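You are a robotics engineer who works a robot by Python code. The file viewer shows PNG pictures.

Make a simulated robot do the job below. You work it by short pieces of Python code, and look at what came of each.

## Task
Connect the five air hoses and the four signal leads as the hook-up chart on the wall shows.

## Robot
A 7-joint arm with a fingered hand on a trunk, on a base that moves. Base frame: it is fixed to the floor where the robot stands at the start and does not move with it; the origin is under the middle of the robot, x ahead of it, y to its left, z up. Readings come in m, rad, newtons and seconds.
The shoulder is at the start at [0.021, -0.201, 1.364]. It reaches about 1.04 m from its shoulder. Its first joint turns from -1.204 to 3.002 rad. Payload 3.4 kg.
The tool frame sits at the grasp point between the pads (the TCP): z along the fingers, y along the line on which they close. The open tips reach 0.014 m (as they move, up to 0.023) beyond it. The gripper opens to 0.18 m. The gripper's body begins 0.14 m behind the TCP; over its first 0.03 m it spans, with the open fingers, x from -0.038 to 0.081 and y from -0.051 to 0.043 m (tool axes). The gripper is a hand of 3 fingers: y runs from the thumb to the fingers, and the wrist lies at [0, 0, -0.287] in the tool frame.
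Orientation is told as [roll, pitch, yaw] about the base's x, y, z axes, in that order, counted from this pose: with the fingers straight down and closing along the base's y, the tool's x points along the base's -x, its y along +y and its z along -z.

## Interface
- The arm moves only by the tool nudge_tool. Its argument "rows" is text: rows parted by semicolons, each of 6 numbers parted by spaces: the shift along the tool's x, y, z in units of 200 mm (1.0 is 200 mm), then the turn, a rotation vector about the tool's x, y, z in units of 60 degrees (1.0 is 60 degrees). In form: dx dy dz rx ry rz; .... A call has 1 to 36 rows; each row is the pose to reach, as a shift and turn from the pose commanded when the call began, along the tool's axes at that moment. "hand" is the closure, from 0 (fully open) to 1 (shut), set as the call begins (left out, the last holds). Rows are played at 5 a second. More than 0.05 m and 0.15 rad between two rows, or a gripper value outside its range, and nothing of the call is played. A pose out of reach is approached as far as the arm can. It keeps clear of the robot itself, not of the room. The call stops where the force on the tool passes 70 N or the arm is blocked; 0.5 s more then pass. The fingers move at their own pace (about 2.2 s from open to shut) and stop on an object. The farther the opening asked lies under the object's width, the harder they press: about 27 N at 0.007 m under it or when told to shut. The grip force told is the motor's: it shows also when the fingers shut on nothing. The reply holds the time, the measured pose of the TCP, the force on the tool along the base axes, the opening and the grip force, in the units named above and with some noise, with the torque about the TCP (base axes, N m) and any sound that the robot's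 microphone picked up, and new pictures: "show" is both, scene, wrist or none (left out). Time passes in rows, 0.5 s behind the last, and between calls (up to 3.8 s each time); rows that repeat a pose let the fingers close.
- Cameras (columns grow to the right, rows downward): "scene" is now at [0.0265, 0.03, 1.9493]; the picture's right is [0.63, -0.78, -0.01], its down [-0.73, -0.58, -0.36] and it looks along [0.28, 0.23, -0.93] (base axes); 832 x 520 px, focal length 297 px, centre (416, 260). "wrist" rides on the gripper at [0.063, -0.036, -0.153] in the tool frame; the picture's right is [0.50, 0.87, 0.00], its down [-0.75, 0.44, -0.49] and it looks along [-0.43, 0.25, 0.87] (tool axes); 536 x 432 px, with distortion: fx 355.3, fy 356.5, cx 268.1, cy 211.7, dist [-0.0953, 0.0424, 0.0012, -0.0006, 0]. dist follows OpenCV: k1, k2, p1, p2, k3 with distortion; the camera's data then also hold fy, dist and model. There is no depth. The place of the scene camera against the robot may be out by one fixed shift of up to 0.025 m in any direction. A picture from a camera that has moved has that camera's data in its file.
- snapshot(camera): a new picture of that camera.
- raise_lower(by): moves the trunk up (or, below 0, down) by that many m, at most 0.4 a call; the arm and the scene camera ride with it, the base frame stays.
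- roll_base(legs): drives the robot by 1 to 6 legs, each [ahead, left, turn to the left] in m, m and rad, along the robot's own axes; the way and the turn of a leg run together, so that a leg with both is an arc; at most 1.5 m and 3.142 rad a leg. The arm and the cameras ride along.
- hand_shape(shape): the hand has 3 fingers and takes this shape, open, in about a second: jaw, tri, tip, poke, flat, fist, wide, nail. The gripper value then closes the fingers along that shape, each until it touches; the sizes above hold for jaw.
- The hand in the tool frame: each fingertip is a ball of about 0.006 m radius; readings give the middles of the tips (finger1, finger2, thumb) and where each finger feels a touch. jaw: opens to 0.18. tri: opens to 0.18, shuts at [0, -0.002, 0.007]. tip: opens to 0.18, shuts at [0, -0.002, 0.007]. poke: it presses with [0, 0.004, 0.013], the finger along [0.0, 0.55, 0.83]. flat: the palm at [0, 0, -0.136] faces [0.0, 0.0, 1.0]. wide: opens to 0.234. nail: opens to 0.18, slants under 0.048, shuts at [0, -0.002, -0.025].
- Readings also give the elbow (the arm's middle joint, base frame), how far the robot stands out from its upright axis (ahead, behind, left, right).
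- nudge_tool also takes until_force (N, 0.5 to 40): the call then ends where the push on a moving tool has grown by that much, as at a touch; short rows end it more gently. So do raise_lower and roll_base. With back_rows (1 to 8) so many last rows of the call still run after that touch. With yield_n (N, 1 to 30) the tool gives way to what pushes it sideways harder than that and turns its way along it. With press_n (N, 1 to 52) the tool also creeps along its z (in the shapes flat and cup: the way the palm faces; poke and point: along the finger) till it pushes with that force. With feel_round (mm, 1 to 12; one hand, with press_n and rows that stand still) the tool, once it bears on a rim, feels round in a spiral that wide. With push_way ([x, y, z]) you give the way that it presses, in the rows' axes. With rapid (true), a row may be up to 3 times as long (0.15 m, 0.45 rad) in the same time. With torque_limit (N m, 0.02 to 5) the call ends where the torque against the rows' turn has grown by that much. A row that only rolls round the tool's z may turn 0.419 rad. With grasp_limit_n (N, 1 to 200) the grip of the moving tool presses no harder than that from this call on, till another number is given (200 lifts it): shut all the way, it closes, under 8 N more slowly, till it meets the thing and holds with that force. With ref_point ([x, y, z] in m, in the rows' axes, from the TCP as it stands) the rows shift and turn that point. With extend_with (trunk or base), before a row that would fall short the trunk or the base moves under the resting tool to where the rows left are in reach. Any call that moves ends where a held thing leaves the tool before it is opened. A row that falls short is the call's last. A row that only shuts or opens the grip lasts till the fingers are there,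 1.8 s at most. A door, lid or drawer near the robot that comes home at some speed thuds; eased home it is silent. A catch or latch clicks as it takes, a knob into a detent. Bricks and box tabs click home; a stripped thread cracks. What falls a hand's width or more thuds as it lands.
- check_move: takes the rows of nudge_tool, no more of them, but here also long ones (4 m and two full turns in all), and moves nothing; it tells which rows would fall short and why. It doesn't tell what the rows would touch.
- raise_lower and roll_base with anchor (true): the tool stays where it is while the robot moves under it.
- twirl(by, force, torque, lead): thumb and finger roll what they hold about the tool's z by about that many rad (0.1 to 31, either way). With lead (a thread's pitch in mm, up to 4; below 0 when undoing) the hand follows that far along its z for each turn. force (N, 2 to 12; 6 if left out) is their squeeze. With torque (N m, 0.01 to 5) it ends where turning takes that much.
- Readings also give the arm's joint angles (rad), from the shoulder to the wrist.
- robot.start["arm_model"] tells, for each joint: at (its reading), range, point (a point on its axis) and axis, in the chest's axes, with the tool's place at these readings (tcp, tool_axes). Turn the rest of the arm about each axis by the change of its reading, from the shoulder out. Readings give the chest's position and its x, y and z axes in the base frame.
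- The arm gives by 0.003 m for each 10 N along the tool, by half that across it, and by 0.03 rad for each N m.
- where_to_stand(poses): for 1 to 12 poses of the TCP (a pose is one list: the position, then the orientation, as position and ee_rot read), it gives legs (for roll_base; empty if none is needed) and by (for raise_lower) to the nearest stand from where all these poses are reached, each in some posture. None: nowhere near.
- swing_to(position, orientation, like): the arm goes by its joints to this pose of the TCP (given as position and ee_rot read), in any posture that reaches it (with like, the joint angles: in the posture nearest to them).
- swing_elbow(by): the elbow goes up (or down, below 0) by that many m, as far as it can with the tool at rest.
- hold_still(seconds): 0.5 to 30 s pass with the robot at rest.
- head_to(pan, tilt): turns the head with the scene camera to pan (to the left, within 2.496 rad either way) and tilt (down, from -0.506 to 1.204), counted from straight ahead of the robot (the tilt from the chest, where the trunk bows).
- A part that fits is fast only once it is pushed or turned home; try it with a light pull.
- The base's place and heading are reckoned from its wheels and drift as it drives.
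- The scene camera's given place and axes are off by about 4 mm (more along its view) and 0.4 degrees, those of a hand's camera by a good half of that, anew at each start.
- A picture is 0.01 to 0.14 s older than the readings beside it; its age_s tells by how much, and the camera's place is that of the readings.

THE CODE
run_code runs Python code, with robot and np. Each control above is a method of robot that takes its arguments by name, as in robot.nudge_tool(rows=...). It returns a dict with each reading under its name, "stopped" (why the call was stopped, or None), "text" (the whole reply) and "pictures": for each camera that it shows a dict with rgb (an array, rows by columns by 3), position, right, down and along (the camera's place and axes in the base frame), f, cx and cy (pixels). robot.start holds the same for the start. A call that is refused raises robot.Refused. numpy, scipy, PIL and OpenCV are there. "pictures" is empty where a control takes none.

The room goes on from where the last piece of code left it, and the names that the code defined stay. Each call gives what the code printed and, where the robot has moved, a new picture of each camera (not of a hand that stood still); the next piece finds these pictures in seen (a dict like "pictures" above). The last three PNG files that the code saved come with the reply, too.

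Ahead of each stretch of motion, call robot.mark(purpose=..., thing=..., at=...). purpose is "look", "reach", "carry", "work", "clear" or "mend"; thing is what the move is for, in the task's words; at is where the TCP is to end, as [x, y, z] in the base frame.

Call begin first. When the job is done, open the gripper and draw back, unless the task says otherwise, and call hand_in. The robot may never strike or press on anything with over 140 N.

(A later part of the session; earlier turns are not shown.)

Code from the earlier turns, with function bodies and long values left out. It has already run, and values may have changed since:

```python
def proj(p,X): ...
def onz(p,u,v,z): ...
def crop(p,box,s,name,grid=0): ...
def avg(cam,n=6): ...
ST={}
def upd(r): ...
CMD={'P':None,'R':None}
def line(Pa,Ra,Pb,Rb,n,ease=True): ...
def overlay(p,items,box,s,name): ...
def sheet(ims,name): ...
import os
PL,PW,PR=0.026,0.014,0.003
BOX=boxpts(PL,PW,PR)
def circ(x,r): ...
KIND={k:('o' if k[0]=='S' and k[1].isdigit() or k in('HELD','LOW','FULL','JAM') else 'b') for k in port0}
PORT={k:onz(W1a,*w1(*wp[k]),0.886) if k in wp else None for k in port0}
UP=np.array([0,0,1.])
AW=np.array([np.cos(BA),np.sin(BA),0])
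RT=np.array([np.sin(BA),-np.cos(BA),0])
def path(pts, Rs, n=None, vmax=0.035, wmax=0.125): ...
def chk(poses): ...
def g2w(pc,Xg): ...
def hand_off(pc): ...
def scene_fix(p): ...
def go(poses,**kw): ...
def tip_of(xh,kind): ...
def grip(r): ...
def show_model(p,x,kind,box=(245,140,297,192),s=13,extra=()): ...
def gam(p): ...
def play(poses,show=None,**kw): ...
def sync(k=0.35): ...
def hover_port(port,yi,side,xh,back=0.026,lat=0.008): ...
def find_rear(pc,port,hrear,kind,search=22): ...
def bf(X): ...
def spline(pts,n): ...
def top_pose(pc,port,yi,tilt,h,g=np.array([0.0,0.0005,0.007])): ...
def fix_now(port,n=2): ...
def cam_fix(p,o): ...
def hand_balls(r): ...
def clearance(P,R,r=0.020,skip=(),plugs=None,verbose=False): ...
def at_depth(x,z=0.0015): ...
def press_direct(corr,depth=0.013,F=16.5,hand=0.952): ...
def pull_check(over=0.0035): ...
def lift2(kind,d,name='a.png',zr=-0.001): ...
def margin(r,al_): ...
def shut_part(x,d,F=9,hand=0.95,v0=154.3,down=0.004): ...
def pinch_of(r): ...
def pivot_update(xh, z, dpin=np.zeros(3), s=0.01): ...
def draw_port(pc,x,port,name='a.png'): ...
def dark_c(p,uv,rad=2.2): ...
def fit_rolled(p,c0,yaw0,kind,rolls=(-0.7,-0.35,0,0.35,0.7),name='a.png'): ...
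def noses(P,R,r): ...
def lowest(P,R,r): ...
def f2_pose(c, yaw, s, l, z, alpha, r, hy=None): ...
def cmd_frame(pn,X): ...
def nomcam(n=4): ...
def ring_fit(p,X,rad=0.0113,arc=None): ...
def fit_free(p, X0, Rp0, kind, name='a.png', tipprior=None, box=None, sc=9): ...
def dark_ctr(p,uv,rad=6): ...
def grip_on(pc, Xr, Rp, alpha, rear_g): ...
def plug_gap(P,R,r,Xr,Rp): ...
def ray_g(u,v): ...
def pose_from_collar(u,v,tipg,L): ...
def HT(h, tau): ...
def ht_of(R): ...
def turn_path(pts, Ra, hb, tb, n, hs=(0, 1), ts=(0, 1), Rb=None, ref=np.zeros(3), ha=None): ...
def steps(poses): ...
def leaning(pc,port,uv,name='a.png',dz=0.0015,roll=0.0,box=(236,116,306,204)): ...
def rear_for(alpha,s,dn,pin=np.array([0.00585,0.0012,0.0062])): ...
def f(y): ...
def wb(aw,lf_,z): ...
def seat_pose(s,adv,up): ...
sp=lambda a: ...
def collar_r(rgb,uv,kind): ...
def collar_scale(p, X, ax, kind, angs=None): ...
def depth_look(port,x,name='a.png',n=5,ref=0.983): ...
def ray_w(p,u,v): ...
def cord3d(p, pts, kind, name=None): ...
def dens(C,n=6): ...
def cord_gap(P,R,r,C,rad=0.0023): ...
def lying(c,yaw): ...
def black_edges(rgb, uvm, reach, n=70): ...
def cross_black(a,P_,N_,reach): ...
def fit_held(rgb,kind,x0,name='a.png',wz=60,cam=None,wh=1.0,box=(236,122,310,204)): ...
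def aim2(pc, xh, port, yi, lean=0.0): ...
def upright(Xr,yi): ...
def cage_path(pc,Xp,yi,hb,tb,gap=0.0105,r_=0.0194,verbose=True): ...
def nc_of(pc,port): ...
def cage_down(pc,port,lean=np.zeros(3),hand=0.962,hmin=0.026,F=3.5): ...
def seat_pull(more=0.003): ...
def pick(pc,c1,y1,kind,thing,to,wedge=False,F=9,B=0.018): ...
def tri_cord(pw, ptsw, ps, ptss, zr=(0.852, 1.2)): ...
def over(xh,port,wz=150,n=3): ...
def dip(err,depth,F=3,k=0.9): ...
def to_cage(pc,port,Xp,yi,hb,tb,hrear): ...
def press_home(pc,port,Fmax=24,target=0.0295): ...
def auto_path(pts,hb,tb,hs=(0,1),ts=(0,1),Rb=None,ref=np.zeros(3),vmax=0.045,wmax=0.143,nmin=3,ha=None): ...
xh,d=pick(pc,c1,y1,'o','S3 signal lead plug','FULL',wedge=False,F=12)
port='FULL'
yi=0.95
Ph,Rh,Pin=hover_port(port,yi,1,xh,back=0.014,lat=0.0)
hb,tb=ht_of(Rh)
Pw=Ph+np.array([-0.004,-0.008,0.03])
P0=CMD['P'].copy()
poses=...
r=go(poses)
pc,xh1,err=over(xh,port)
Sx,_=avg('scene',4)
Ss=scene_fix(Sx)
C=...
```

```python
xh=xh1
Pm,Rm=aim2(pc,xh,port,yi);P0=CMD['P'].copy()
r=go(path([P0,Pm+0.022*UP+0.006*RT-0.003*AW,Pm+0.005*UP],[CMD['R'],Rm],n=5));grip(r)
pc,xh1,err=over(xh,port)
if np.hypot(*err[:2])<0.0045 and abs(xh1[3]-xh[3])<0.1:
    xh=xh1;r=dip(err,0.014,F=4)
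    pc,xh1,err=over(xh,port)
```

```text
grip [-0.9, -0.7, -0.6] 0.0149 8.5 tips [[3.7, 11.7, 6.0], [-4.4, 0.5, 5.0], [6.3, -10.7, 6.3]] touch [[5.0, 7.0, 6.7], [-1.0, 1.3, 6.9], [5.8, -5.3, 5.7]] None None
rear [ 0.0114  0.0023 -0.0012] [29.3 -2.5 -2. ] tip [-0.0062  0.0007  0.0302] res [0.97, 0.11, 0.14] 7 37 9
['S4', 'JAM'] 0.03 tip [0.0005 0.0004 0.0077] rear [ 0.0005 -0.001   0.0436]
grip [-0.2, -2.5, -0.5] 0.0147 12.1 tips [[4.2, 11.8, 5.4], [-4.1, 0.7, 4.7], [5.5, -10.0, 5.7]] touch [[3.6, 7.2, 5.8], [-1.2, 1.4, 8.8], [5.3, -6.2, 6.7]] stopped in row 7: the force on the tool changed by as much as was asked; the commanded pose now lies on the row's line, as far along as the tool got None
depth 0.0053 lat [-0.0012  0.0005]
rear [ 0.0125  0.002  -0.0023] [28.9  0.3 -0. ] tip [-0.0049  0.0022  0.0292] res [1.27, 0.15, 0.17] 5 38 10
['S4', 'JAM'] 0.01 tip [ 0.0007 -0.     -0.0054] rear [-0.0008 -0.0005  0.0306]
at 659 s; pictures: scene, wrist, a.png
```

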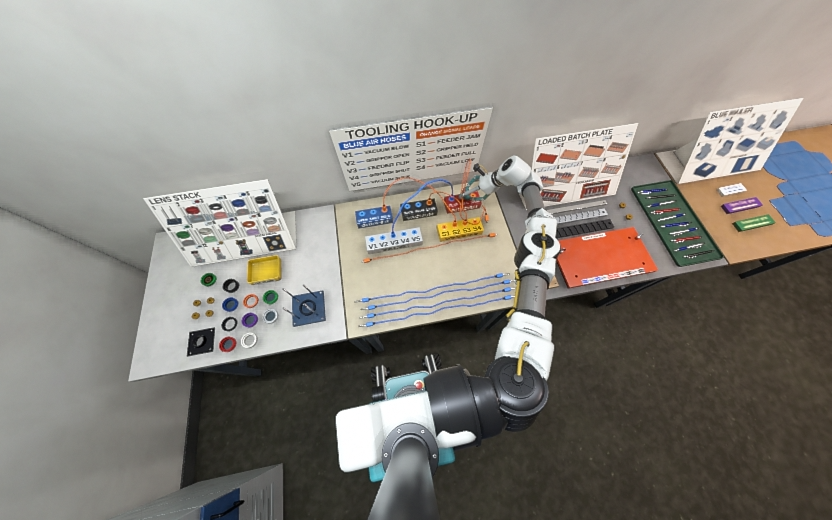

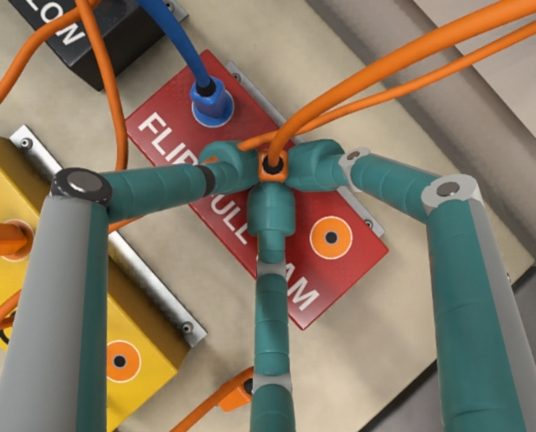

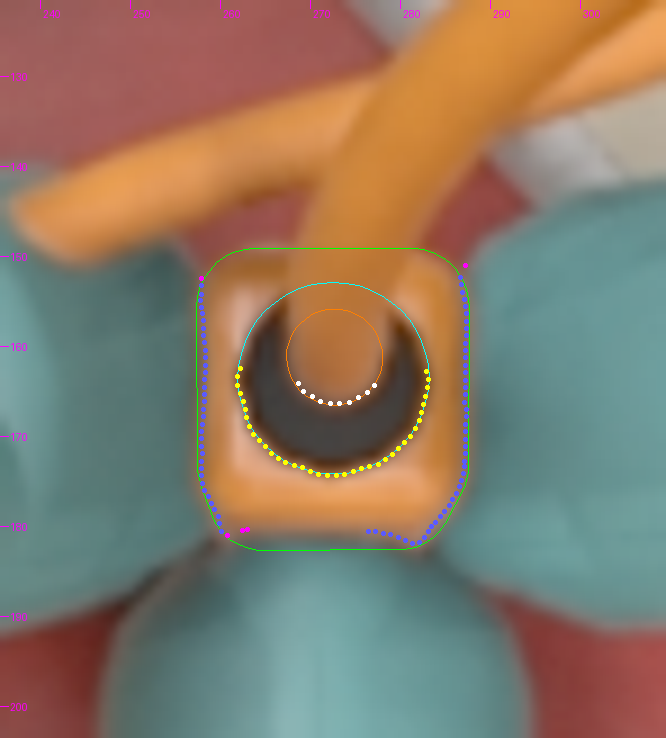

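```python
Xp=PORT[port]+np.array([0.0015,0.0,0.030])
pc,lean=to_cage(pc,port,Xp,yi,0.95,np.radians(19),0.031)
```

```text
3 would fall short: row 3 (row 3: joint 4 at its end (1 is at the shoulder); short by 0.007 m and 0.052 rad; another posture of the arm reaches the last pose; with extend_with the robot looks for a place from which the rows are in reach) [0.0, 0.0052, 0.0061] (0.0075, 'f2 thimble / block')
Traceback (most recent call last):
  File "code287", line 2, in <module>
    pc,lean=to_cage(pc,port,Xp,yi,0.95,np.radians(19),0.031)
            ~~~~~~~^^^^^^^^^^^^^^^^^^^^^^^^^^^^^^^^^^^^^^^^^
  File "code278", line 4, in to_cage
    r=go([(CMD['P'].copy(),CMD['R'])]+poses,hand=0.86);grip(r)
  File "code39", line 7, in go
    if not t.startswith('every'): raise RuntimeError(t)
                                  ^^^^^^^^^^^^^^^^^^^^^
RuntimeError: would fall short: row 4 (row 4: joint 4 at its end (1 is at the shoulder); short by 0.008 m and 0.052 rad; another posture of the arm reaches the last pose; with extend_with the robot looks for a place from which the rows are in reach)
at 659 s; pictures: scene, wrist
```

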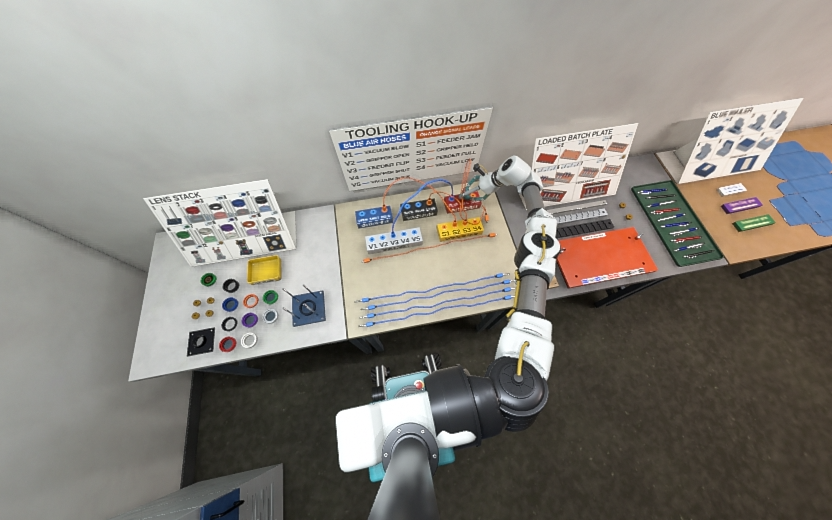

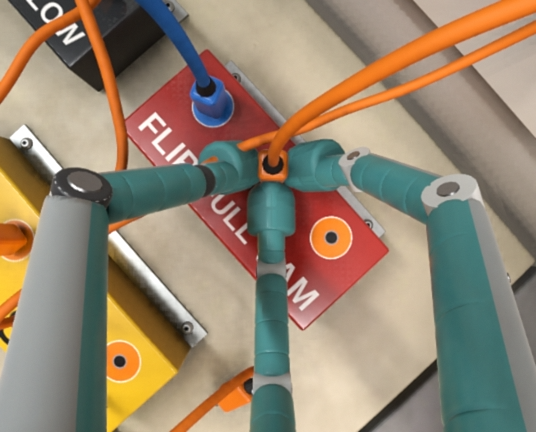

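```python
for hb,tb in ((0.95,21),(0.95,23),(0.85,19),(0.85,21),(0.75,18),(0.75,20),(0.6,17)):
    ps=cage_path(pc,Xp,yi,hb,np.radians(tb),verbose=False);t=chk(ps+[(ps[-1][0]-0.012*UP,ps[-1][1]),(ps[-1][0]-0.028*UP,ps[-1][1])]);print(hb,tb,t[:110])
print(ST['q'],ST['r']['stands out'],ST['r']['trunk travel left (down, up)'],ST['chest'][0])
```

```text
0.95 21 would fall short: row 3, 4, 5 (row 3: joint 4 at its end (1 is at the shoulder); short by 0.006 m and 0.035 ra
0.95 23 would fall short: row 4, 5 (row 4: joint 4 at its end (1 is at the shoulder); short by 0.013 m and 0.0 rad; an
0.85 19 would fall short: row 5 (row 5: joint 4 at its end (1 is at the shoulder); short by 0.018 m and 0.0 rad; anoth
0.85 21 every row is in reach
0.75 18 every row is in reach
0.75 20 every row is in reach
0.6 17 every row is in reach
[ 1.204  0.656 -1.464  0.367 -1.011  1.056 -2.419] [0.811, 0.266, 0.258, 0.609] [-0.464, 0.079] [0.0439 0.3006 1.3574]
at 659 s; pictures: scene, wrist
```

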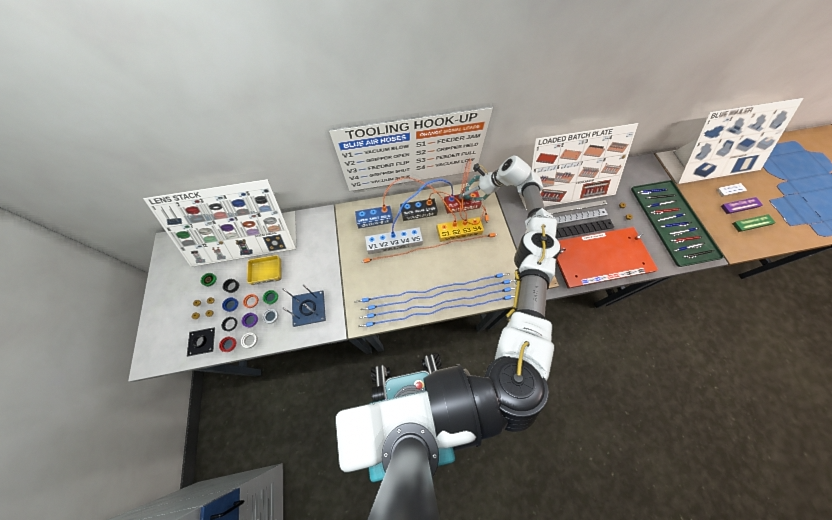

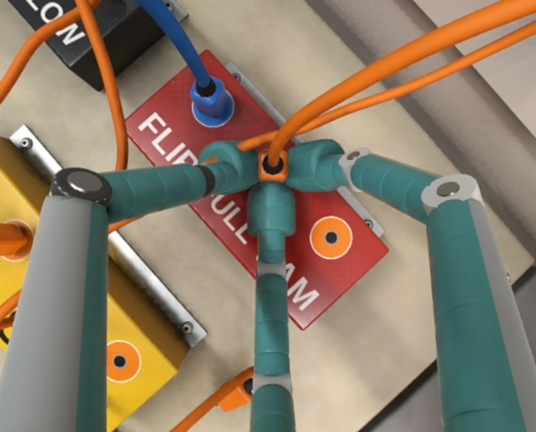

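```python
pc,lean=to_cage(pc,port,Xp,yi,0.75,np.radians(19),0.031)
```

```text
3 every row is in reach [0.0, 0.0058, 0.0055] (0.0075, 'f2 thimble / block')
grip [-0.8, 0.5, -0.2] 0.0263 0.0 tips [[10.0, 17.4, 6.7], [-19.1, 0.4, 6.6], [9.2, -16.2, 7.0]] touch [] None None
['S1', 'JAM'] lean [-0.0019  0.001   0.    ] NC [ 0.0008 -0.0001  0.04  ]
at 661 s; pictures: scene, wrist, a.png
```

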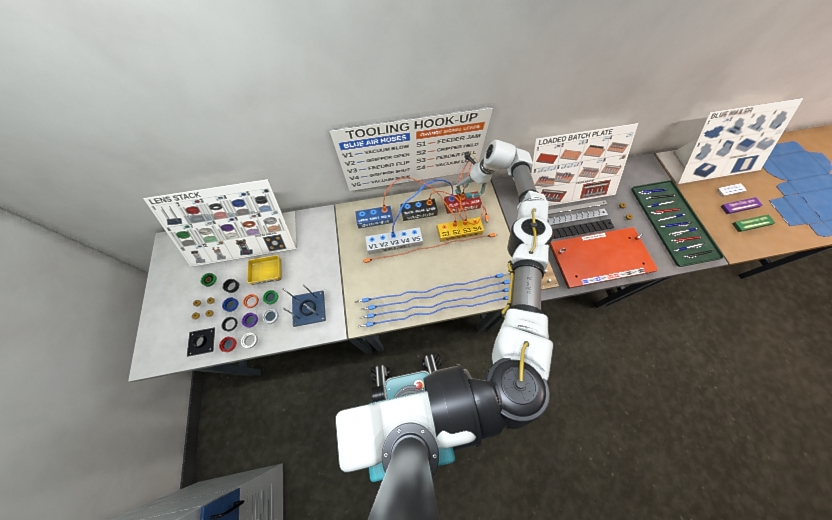

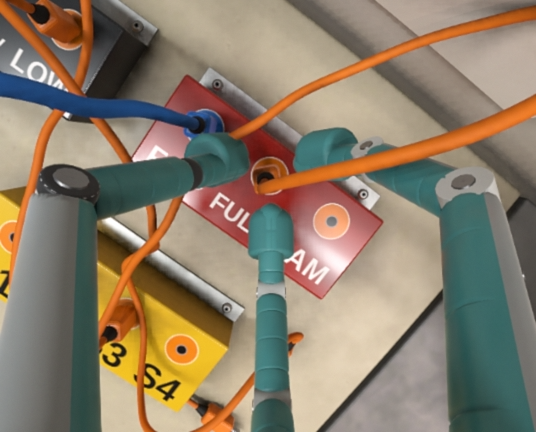

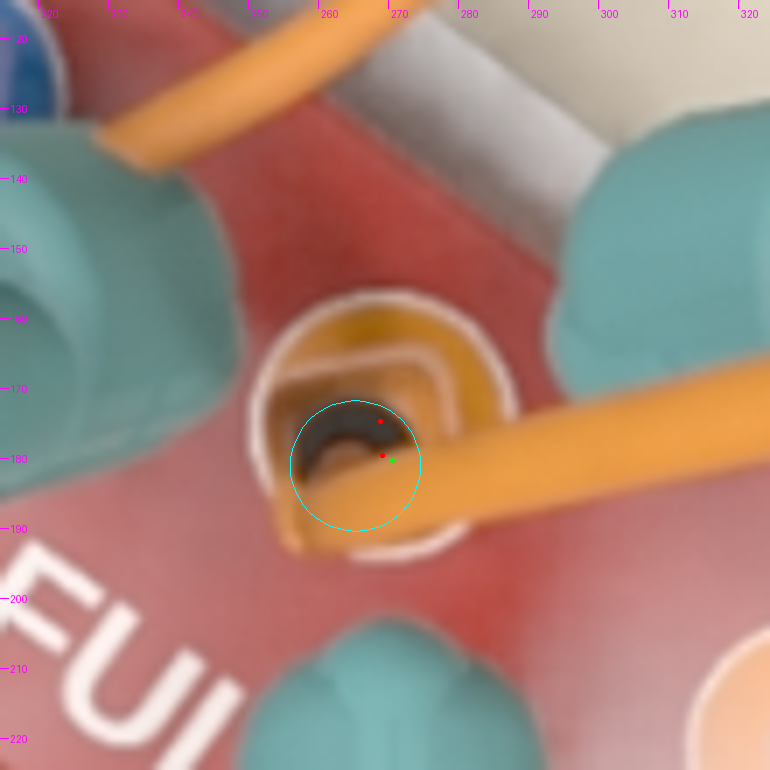

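```python
pc=cage_down(pc,port,lean*0.7,hand=0.965,hmin=0.028)
if 0.030<nc_of(pc,port)[2]<0.042: r=press_home(pc,port,Fmax=23)
```

```text
grip [-0.5, -0.1, -0.3] 0.0093 6.2 tips [[3.6, 7.5, 7.1], [-8.0, 0.0, 6.4], [5.1, -9.1, 7.1]] touch [] None None
grip [0.0, -0.8, 1.7] 0.0061 4.8 tips [[3.5, 5.4, 7.5], [-5.8, 0.2, 6.9], [4.8, -7.6, 7.1]] touch [None, [-2.7, -0.5, 9.2], None] stopped in row 3: the force on the tool changed by as much as was asked; the commanded pose now lies on the row's line, as far along as the tool got None
['S1', 'JAM'] NC [-0.0007  0.0004  0.0376]
0.009 NC [-0.8  0.2 33.8] [-1.2, -0.7, 8.0] None None
0.015 NC [-0.7  1.2 31.4] [-1.8, -0.1, 14.0] None None
0.018 NC [ 0.5 -0.2 30.4] [-3.6, -1.9, 16.5] None None
0.021 NC [-0.2 -1.9 30.1] [-2.9, -0.3, 20.3] None None
0.024 NC [ 0.3  0.8 29.5] [-3.0, -0.6, 25.1] None None
grip [-3.0, -0.6, 25.1] 0.0085 5.2 tips [[4.0, 7.1, 6.6], [-2.6, -0.2, 2.3], [5.4, -9.2, 7.4]] touch [[2.3, 5.0, 10.5], [-1.8, -1.5, 10.3], [5.4, -5.1, 8.8]] None None
['S4', 'JAM'] NC [ 0.0018 -0.      0.0311]
at 668 s; pictures: scene, wrist, a.png, b.png
```

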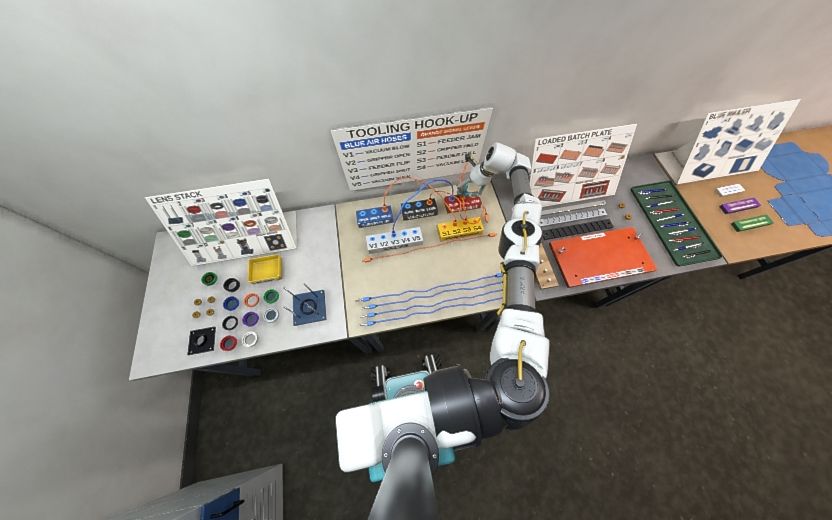

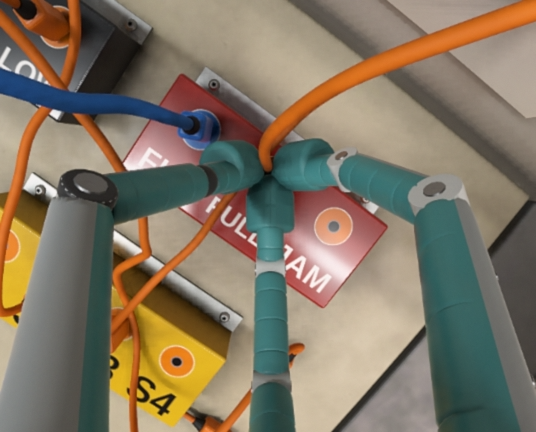

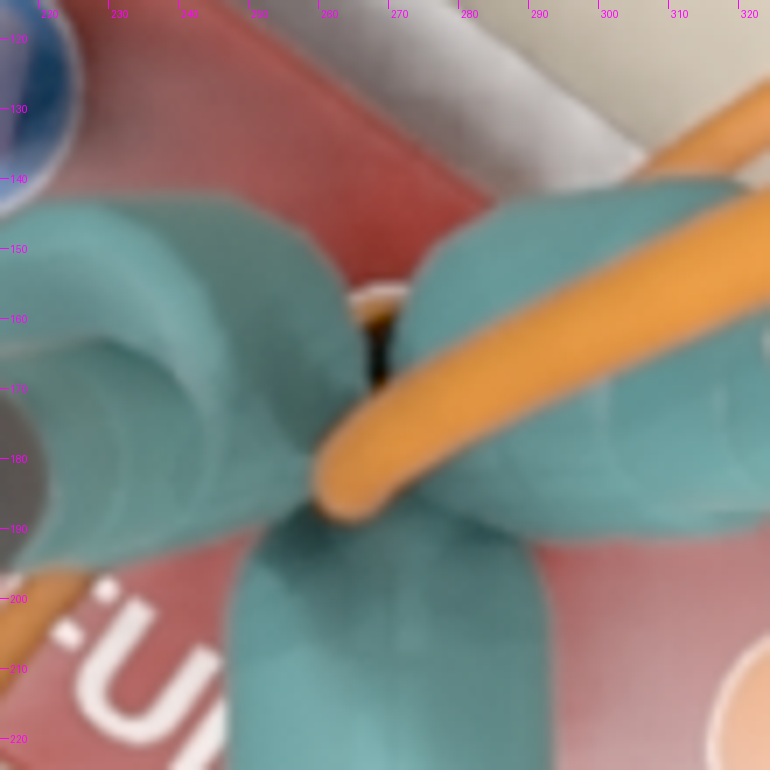

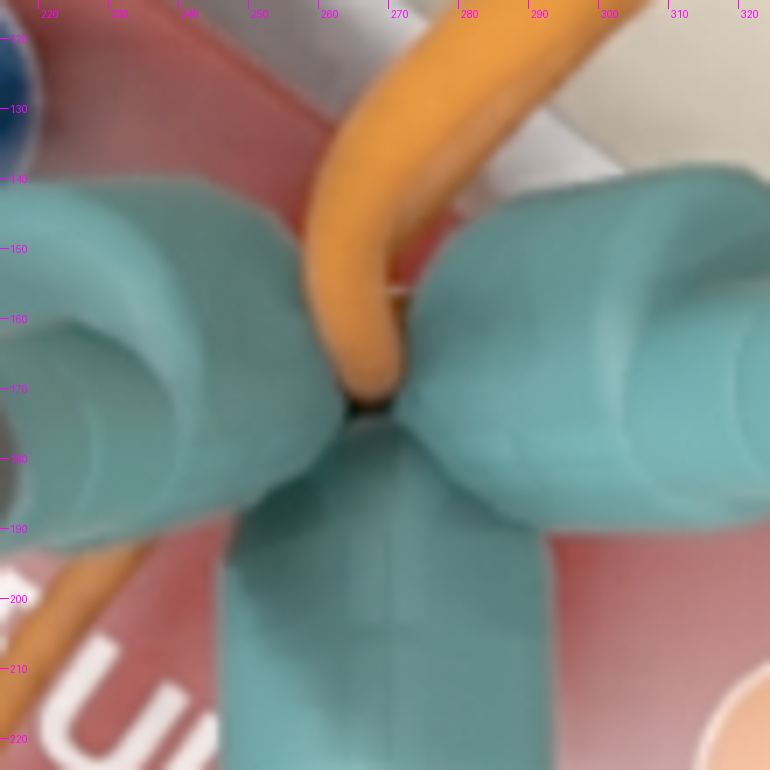

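```python
def seat_pull(more=0.0):
    P1=CMD['P'].copy();R_=CMD['R'];z0=ST['P'].copy()
    if more: r=play([(P1-more*UP,R_)]);print('more',((ST['P']-z0)*1000).round(1),r['force'],r.get('heard'))
    Pn=np.r_[P1[:2],ST['P'][2]+0.0012]
    robot.mark(purpose='work',thing='light pull on the plug in '+port,at=(Pn+0.005*UP).tolist())
    r=play([(Pn-0.005*UP,R_),(Pn,R_)]);f0=r['force'][2]
    r=play([(Pn,R_)]*2,hand=1.0,grasp_limit_n=10);z1=ST['P'].copy();f1=r['force'][2]
    r=play([(Pn+0.003*UP,R_),(Pn+0.0055*UP,R_),(Pn+0.0055*UP,R_)]);grip(r);print('rose',((ST['P']-z1)*1000).round(1),'fz',f0,f1,r['force'][2])
    pc,o=fix_now(port,3);print(list(o),'NC',nc_of(pc,port));crop(gam(pc),(215,115,325,225),6,'a.png',10);return r
r=seat_pull()
```

```text
grip [-0.1, -1.3, -0.3] 0.0036 4.4 tips [[0.4, 5.7, 7.5], [-2.3, 0.3, 5.4], [3.6, -5.8, 5.5]] touch [[0.2, 2.1, 9.8], None, None] None None
rose [-0.5 -1.3  2.2] fz 4.8 4.7 -0.3
['S1', 'JAM'] NC [-0.0003 -0.0004  0.036 ]
at 671 s; pictures: scene, wrist, a.png
```

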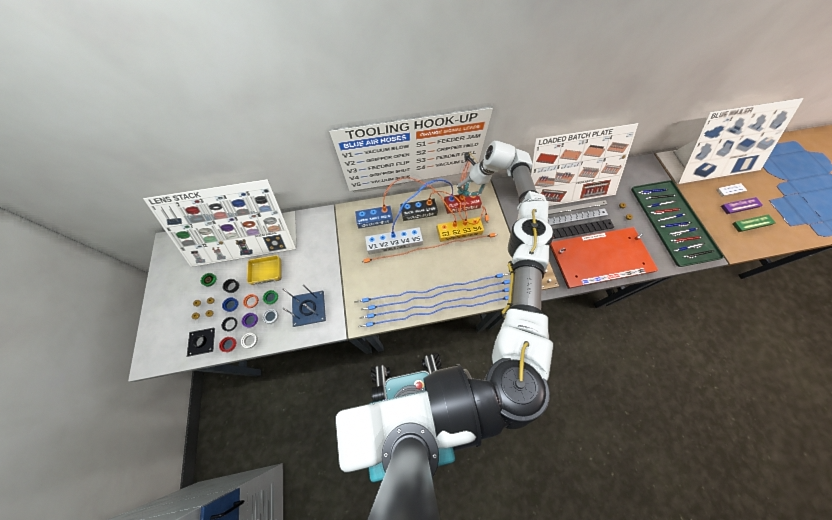

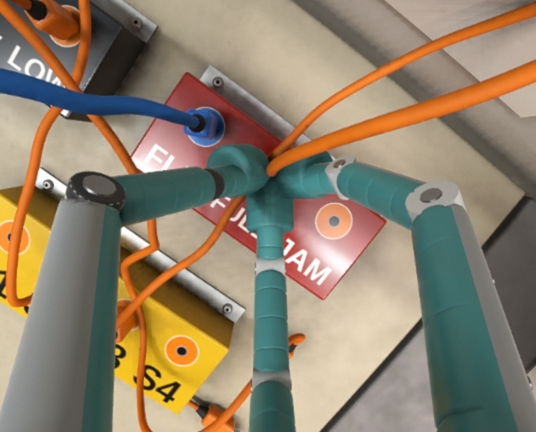

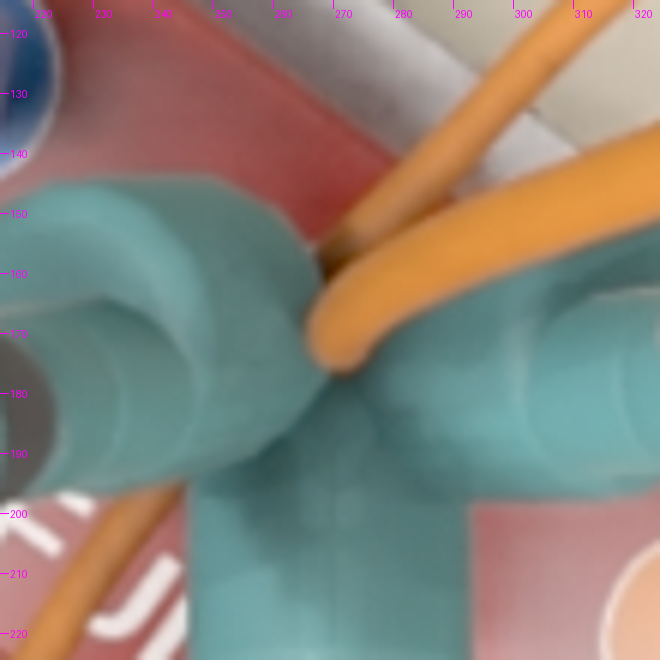

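```python
P0=CMD['P'].copy();R_=CMD['R']
r=play([(P0,R_),(P0+0.003*UP,R_)],hand=0.86);grip(r)
def plug_fit(port,n=8,name='a.png',h0=0.028,rolls=np.radians([-45,-22,0,22])):
    # fit of a plug standing in its port; tells rear height and lean
    pc,o=fix_now(port,n);Pv,Gv=hand_off(pc);kind=KIND[port]
    lean,cpx,rad=find_rear(pc,port,h0,kind,14);X=PORT[port]+h0*UP+lean
    for _ in range(3): k,X,m,e=collar_scale(pc,X,UP,kind)
    Xt=pc['position']+(X-pc['position'])*0.983/k
    print(list(o),'scale',k,m,e,'rear',((Xt-PORT[port])*1000).round(1))
    u=proj(pc,X)[0];box=(int(u[0])-35,int(u[1])-35,int(u[0])+35,int(u[1])+35)
    overlay(gam(pc),[('pts',proj(pc,PORT[port]+np.outer([0,0.026,0.031],UP)),(255,0,0)),('pts',[u],(0,255,255))],box,11,name);return pc,Xt
pc,Xt=plug_fit(port)
```

```text
grip [-0.3, 0.7, 0.1] 0.0249 0.1 tips [[8.8, 16.4, 6.4], [-19.8, 0.8, 6.8], [9.7, -16.4, 6.6]] touch [] None None
Traceback (most recent call last):
  File "code292", line 12, in <module>
    pc,Xt=plug_fit(port)
          ~~~~~~~~^^^^^^
  File "code292", line 7, in plug_fit
    for _ in range(3): k,X,m,e=collar_scale(pc,X,UP,kind)
                               ~~~~~~~~~~~~^^^^^^^^^^^^^^
  File "code231", line 12, in collar_scale
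    pts=np.array(pts);A=np.c_[np.ones(len(pts)),np.cos(pts[:,0]),np.sin(pts[:,0])];w=np.linalg.lstsq(A,pts[:,1],rcond=None)[0]
                                                       ~~~^^^^^
IndexError: too many indices for array: array is 1-dimensional, but 2 were indexed
at 673 s; pictures: scene, wrist
```

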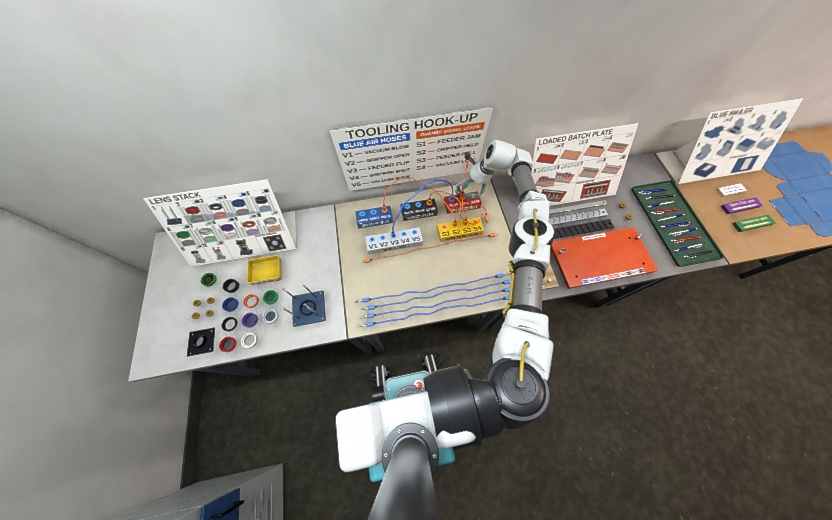

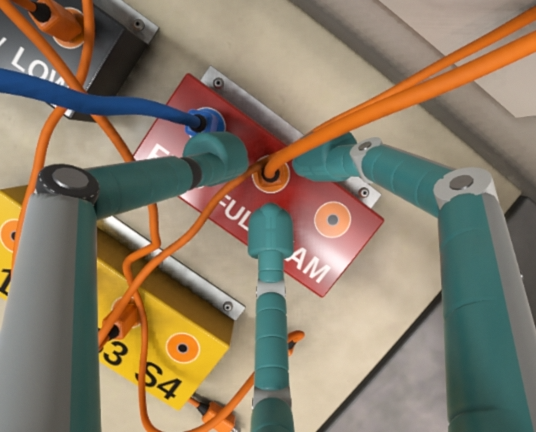

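```python
pc,o=fix_now(port,10);print(list(o),nc_of(pc,port))
def plug_outline(pc,port,h,roll,kind):
    Rp=upright(None,roll);X=PORT[port]+h*UP
    return [('hull',proj(pc,X+(BOX+[PL/2,0,0])@Rp.T),(0,255,0)),('hull',proj(pc,X+circ(0,0.00482)@Rp.T),(0,255,255))]
a=overlay(gam(pc),[],(246,150,296,200),13,'t.png');b=overlay(gam(pc),plug_outline(pc,port,0.026,0.95,'o'),(246,150,296,200),13,'t.png');sheet([a,b],'a.png');os.remove('t.png')
```

```text
['S1', 'JAM'] [-0.0004 -0.0004  0.0402]
at 673 s; pictures: a.png
```

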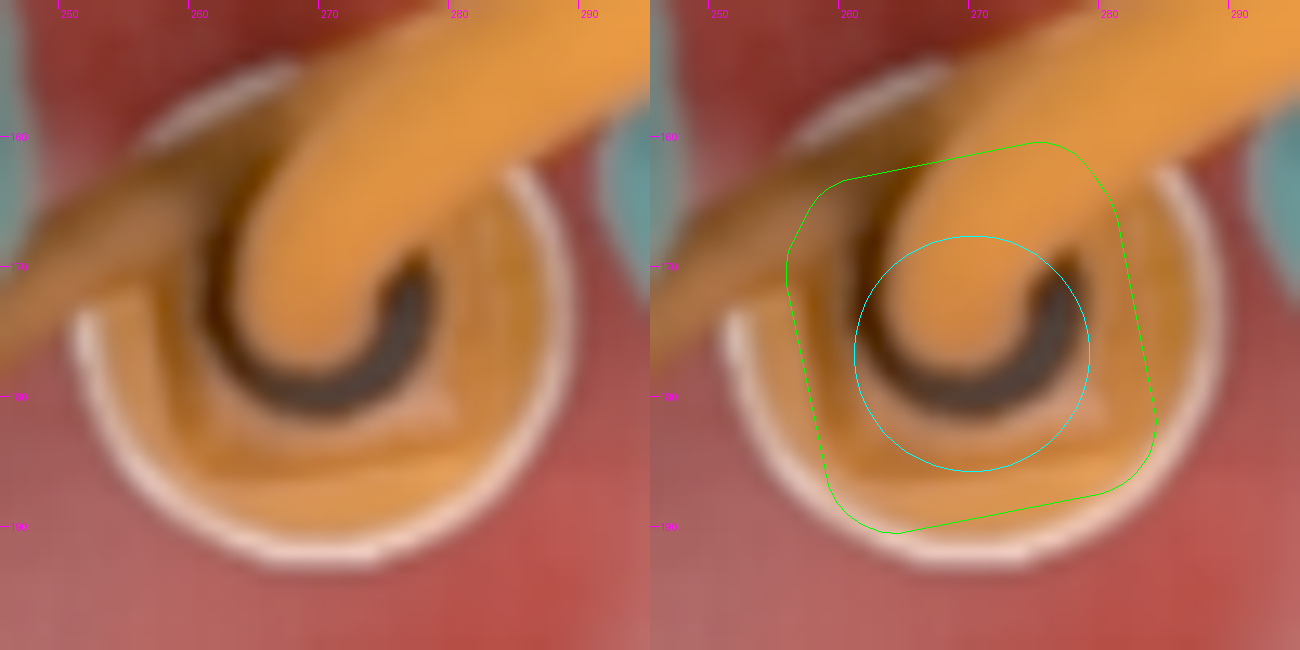

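```python
def body_pull(pc,port,h=0.019,up=0.006):
    e=nc_of(pc,port);R_=CMD['R'];P1=CMD['P']-e+h*UP;Pv,_=hand_off(pc);print('clear',clearance(P1-(CMD['P']-Pv),R_,0.0194,skip=[port]))
    robot.mark(purpose='work',thing='light pull on the plug in '+port,at=(P1+up*UP).tolist())
    r=play(line(CMD['P'],R_,P1,R_,3),until_force=4)
    if r['stopped']: grip(r);return r
    r=play([(P1,R_)]*3,hand=0.95,grasp_limit_n=11);grip(r);z1=ST['P'].copy();a=crop(gam(avg('wrist',2)[0]),(225,125,315,215),6,'t.png',10)
    r=play([(P1+0.5*up*UP,R_)]+[(P1+up*UP,R_)]*2);grip(r);print('rose',((ST['P']-z1)*1000).round(1))
    b=crop(gam(avg('wrist',2)[0]),(225,125,315,215),6,'t.png',10);sheet([a,b],'a.png');os.remove('t.png');return r
r=body_pull(pc,port)
```

```text
clear (0.0055, 'th thimble / FLIP')
grip [-1.0, -1.6, -0.2] 0.0127 10.8 tips [[4.3, 11.2, 7.2], [-10.4, 1.0, 7.1], [4.2, -8.8, 6.1]] touch [[5.3, 7.7, 7.0], [-7.2, -0.1, 8.0], [5.1, -7.3, 6.4]] None None
grip [-0.8, -0.6, -0.7] 0.012 10.8 tips [[0.9, 10.1, 6.7], [-0.8, -0.9, 3.7], [4.2, -8.8, 6.1]] touch [[1.6, 8.2, 6.7], [2.3, -0.2, 4.1], [3.1, -6.1, 6.1]] None None
rose [0.5 0.1 7.2]
at 678 s; pictures: scene, wrist, a.png
```

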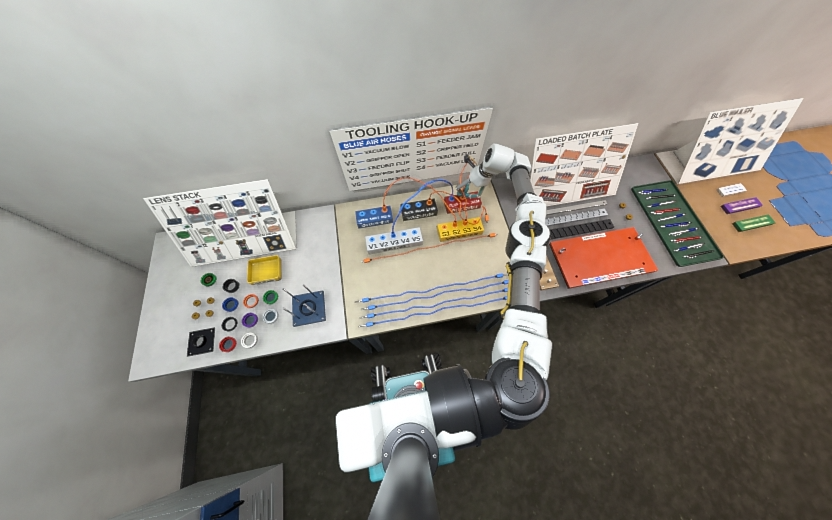

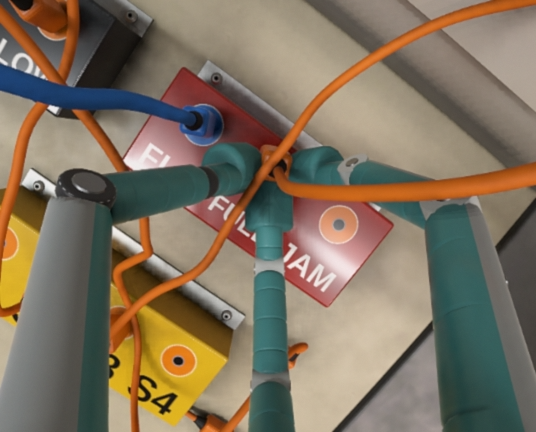

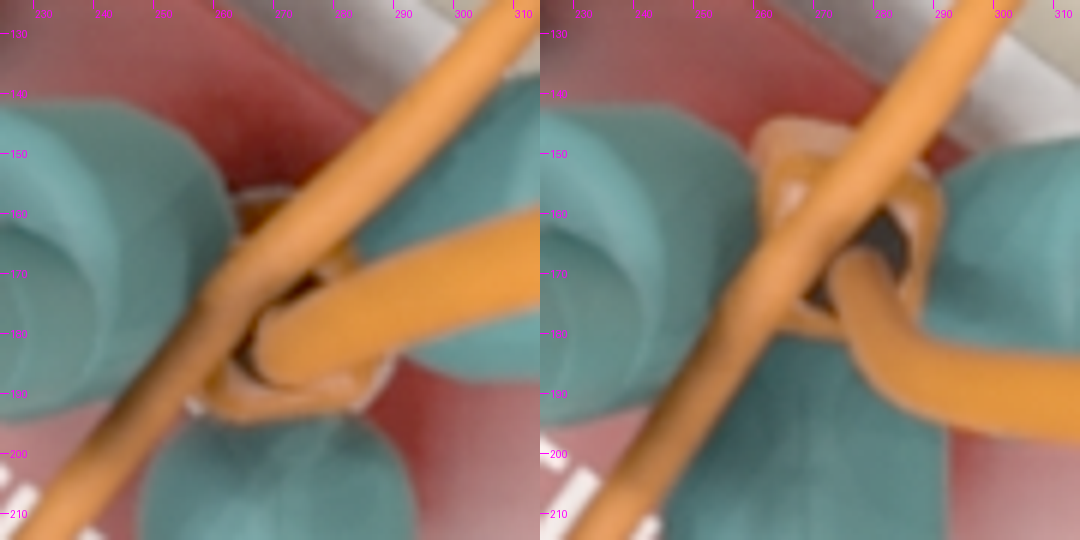

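```python
Wa,_=avg('wrist',4)
x0=np.r_[0.0105,0.0033,-0.0009,np.radians([13.8,-4,13]),0.00482]
a=show_model(gam(Wa),x0,'o',box=(245,130,305,195),s=10);x1=x0.copy();x1[5]*=-1;b=show_model(gam(Wa),x1,'o',box=(245,130,305,195),s=10);sheet([a,b],'a.png');os.remove('t.png')
Sx,_=avg('scene',6);q=dict(Sx);q['rgb']=(255*(Sx['rgb']/255.)**0.45).astype(np.uint8);crop(q,(320,290,560,450),4.5,'b.png',10)
for u in [(368,352),(380,350),(480,332),(492,329),(378,366),(432,355)]: print(u,onz(Sx,*u,0.0),onz(Sx,*u,0.15))
print(ST['r']['robot x, y, heading'])
```

```text
(368, 352) [0.3391 0.5822 0.    ] [0.3199 0.5596 0.15  ]
(380, 350) [0.3457 0.5064 0.    ] [0.326  0.4896 0.15  ]
(480, 332) [ 0.4107 -0.142   0.    ] [ 0.3859 -0.1089  0.15  ]
(492, 329) [ 0.424  -0.2228  0.    ] [ 0.3983 -0.1834  0.15  ]
(378, 366) [0.251 0.521 0.   ] [0.2385 0.5031 0.15  ]
(432, 355) [0.2915 0.1812 0.    ] [0.2759 0.1894 0.15  ]
[0.0379, 0.3071, 0.13]
at 678 s; pictures: a.png, b.png
```

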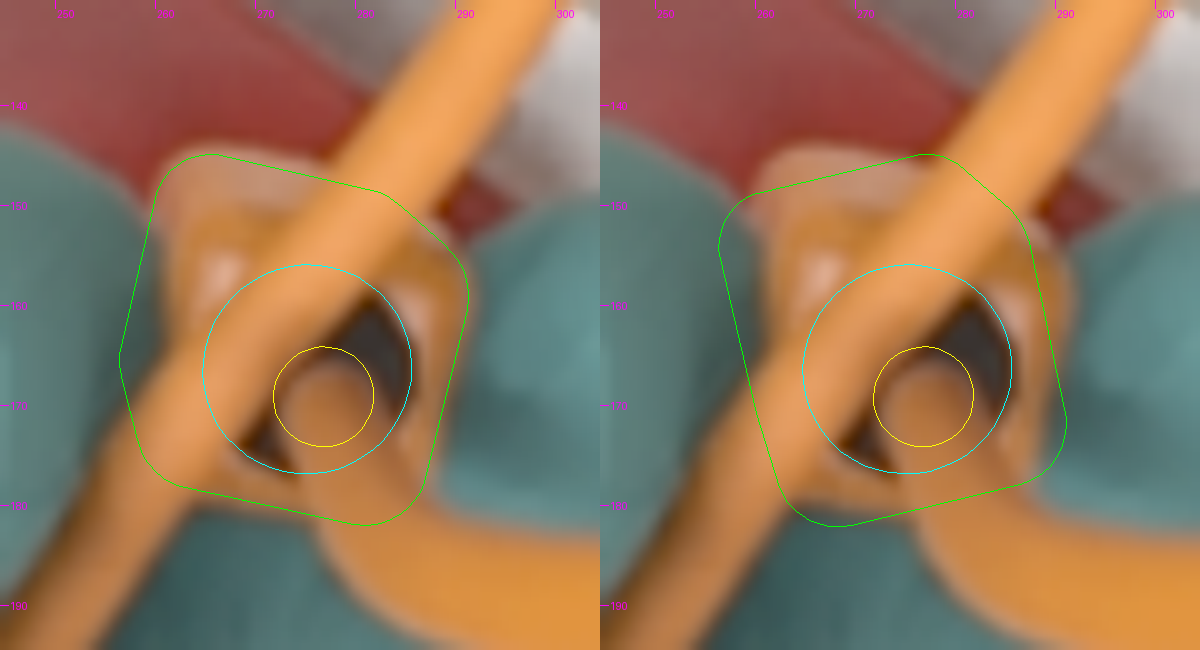

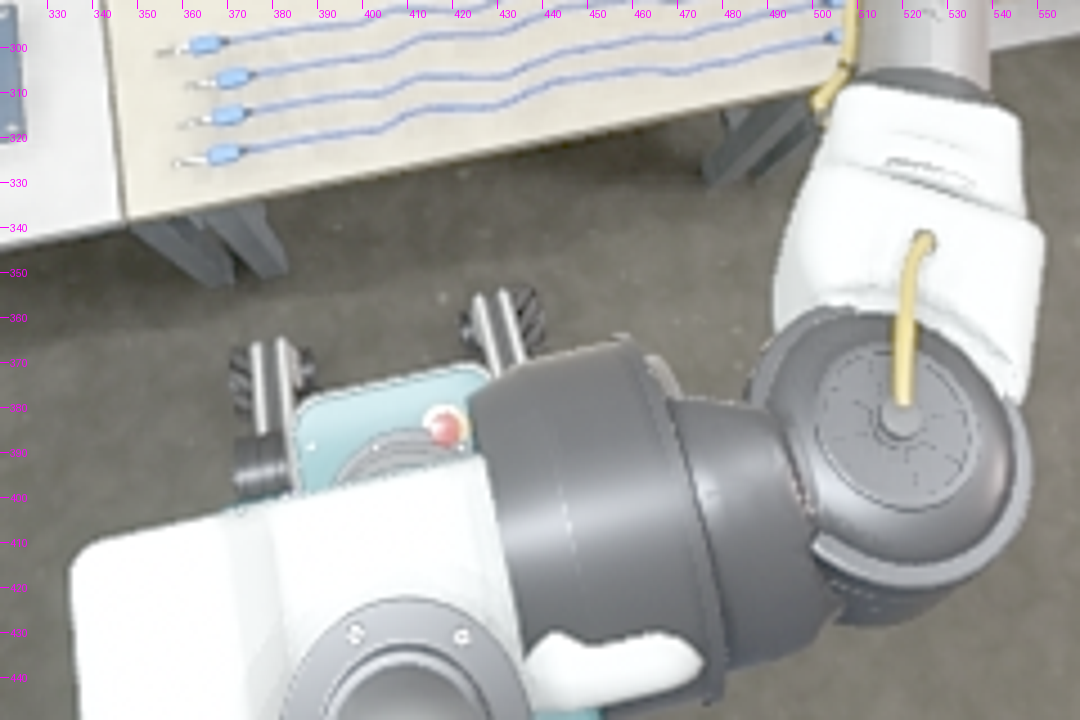

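```python
xh=np.r_[0.0105,0.0033,-0.0009,np.radians([12.8,-4,9.5]),0.00482]
pc,o=fix_now(port,3);err=g2w(pc,tip_of(xh,'o'))-PORT[port];print(list(o),err)
P0=CMD['P'].copy();R_=CMD['R'];P1=P0-err+0.011*UP
robot.mark(purpose='mend',thing='S3 signal lead plug back into FULL',at=P1.tolist())
r=play([(P0+0.004*UP,R_),(0.5*(P0+P1)+0.003*UP,R_),(P1,R_)]);grip(r)
Pb=ST['P'].copy()
r=upd(robot.roll_base(legs=[[0.06,0.0,0.0]],anchor=True));print(r['stopped'],r['robot x, y, heading'],ST['P']-Pb,r['force'])
CMD['P'],CMD['R']=ST['P'].copy(),ST['R'].copy()
pc,o=fix_now(port,4);Wn=nomcam(1);print(list(o),'tip',g2w(pc,tip_of(xh,'o'))-PORT[port],'cmd-vis',CMD['P']-hand_off(pc)[0])
show_model(gam(pc),xh,'o',box=(240,125,310,200),s=10).save('a.png');os.remove('t.png')
```

```text
['S4', 'JAM'] [0.0069 0.0084 0.0015]
grip [0.1, -0.1, 0.0] 0.012 11.0 tips [[0.9, 10.1, 6.7], [-0.8, -0.9, 3.7], [4.2, -8.8, 6.1]] touch [[0.8, 7.6, 6.0], [2.7, 1.2, 4.6], [5.1, -5.4, 6.0]] None None
None [0.0964, 0.3129, 0.127] [-0.0031 -0.0006  0.0016] [-0.3, -0.2, -0.5]
['S4'] tip [-0.0008  0.      0.0122] cmd-vis [ 0.0004 -0.0008  0.0016]
at 682 s; pictures: scene, wrist, a.png
```

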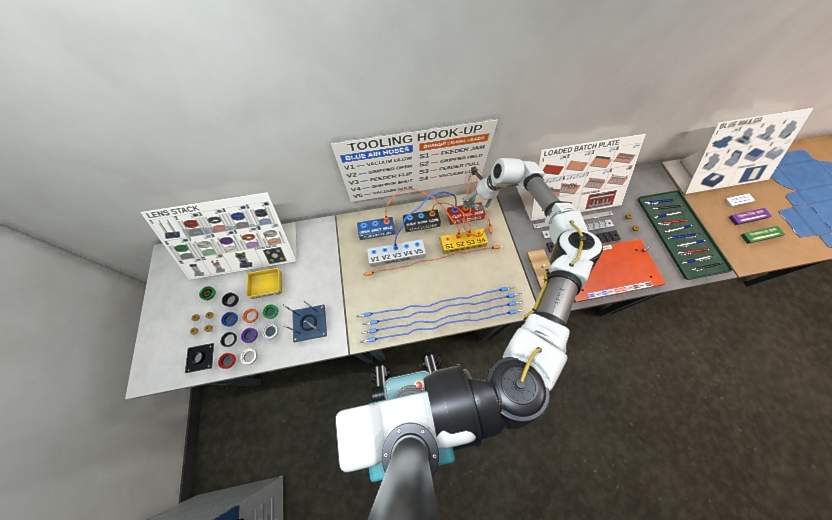

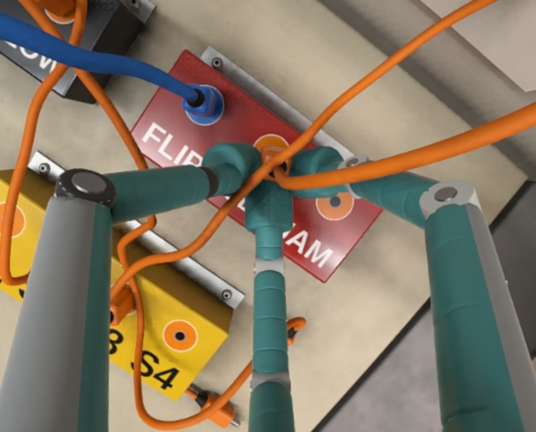

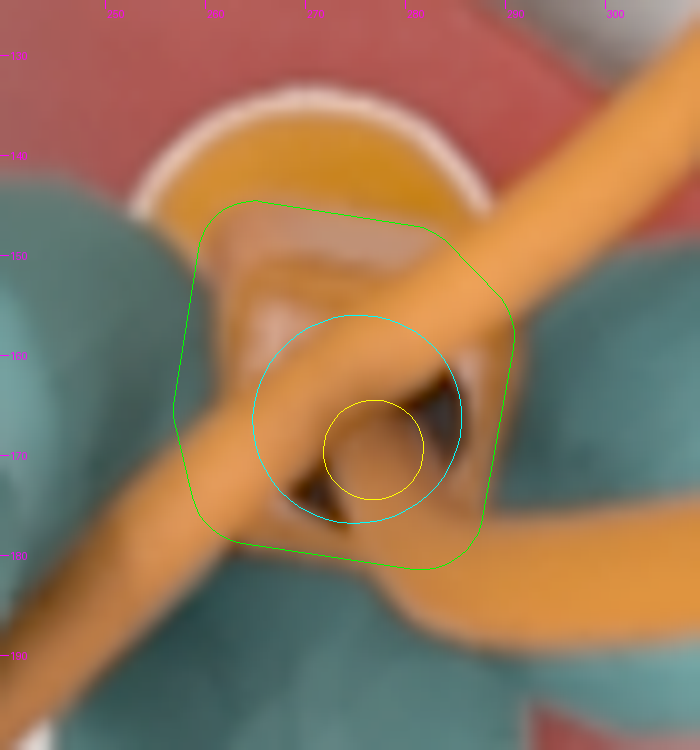

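```python
yi=0.75
Pm,Rm=aim2(pc,xh,port,yi)
r=go(line(CMD['P'],CMD['R'],Pm+0.006*UP,Rm,3));grip(r)
pc,o=fix_now(port,3);err=g2w(pc,tip_of(xh,'o'))-PORT[port];print(list(o),err)
a=draw_port(pc,xh,port,None)
if np.hypot(*err[:2])<0.004:
    r=dip(err,0.014,F=4)
    pc,o=fix_now(port,3);b=draw_port(pc,xh,port,None);sheet([a,b],'a.png')
```

```text
grip [-0.5, -0.4, -0.5] 0.012 10.7 tips [[0.9, 10.1, 6.7], [-0.8, -0.9, 3.7], [4.2, -8.8, 6.1]] touch [[1.3, 7.5, 6.4], [2.8, 0.2, 4.0], [4.0, -5.2, 6.8]] None None
['S4', 'JAM'] [ 0.0001 -0.0015  0.0039]
[ 0.0105  0.0033 -0.0009] [12.8 -4.   9.5] tip [ 0.0001 -0.0015  0.0039]
grip [-0.9, 0.1, 1.4] 0.0123 11.1 tips [[0.9, 10.1, 6.7], [-0.9, -0.8, 3.0], [4.2, -8.8, 6.1]] touch [[0.6, 7.3, 6.2], [2.3, 0.3, 3.6], [5.3, -6.2, 5.8]] stopped in row 7: the force on the tool changed by as much as was asked; the commanded pose now lies on the row's line, as far along as the tool got None
depth 0.0064 lat [0.0022 0.0008]
[ 0.0105  0.0033 -0.0009] [12.8 -4.   9.5] tip [ 0.0005  0.0015 -0.0048]
at 687 s; pictures: scene, wrist, a.png
```

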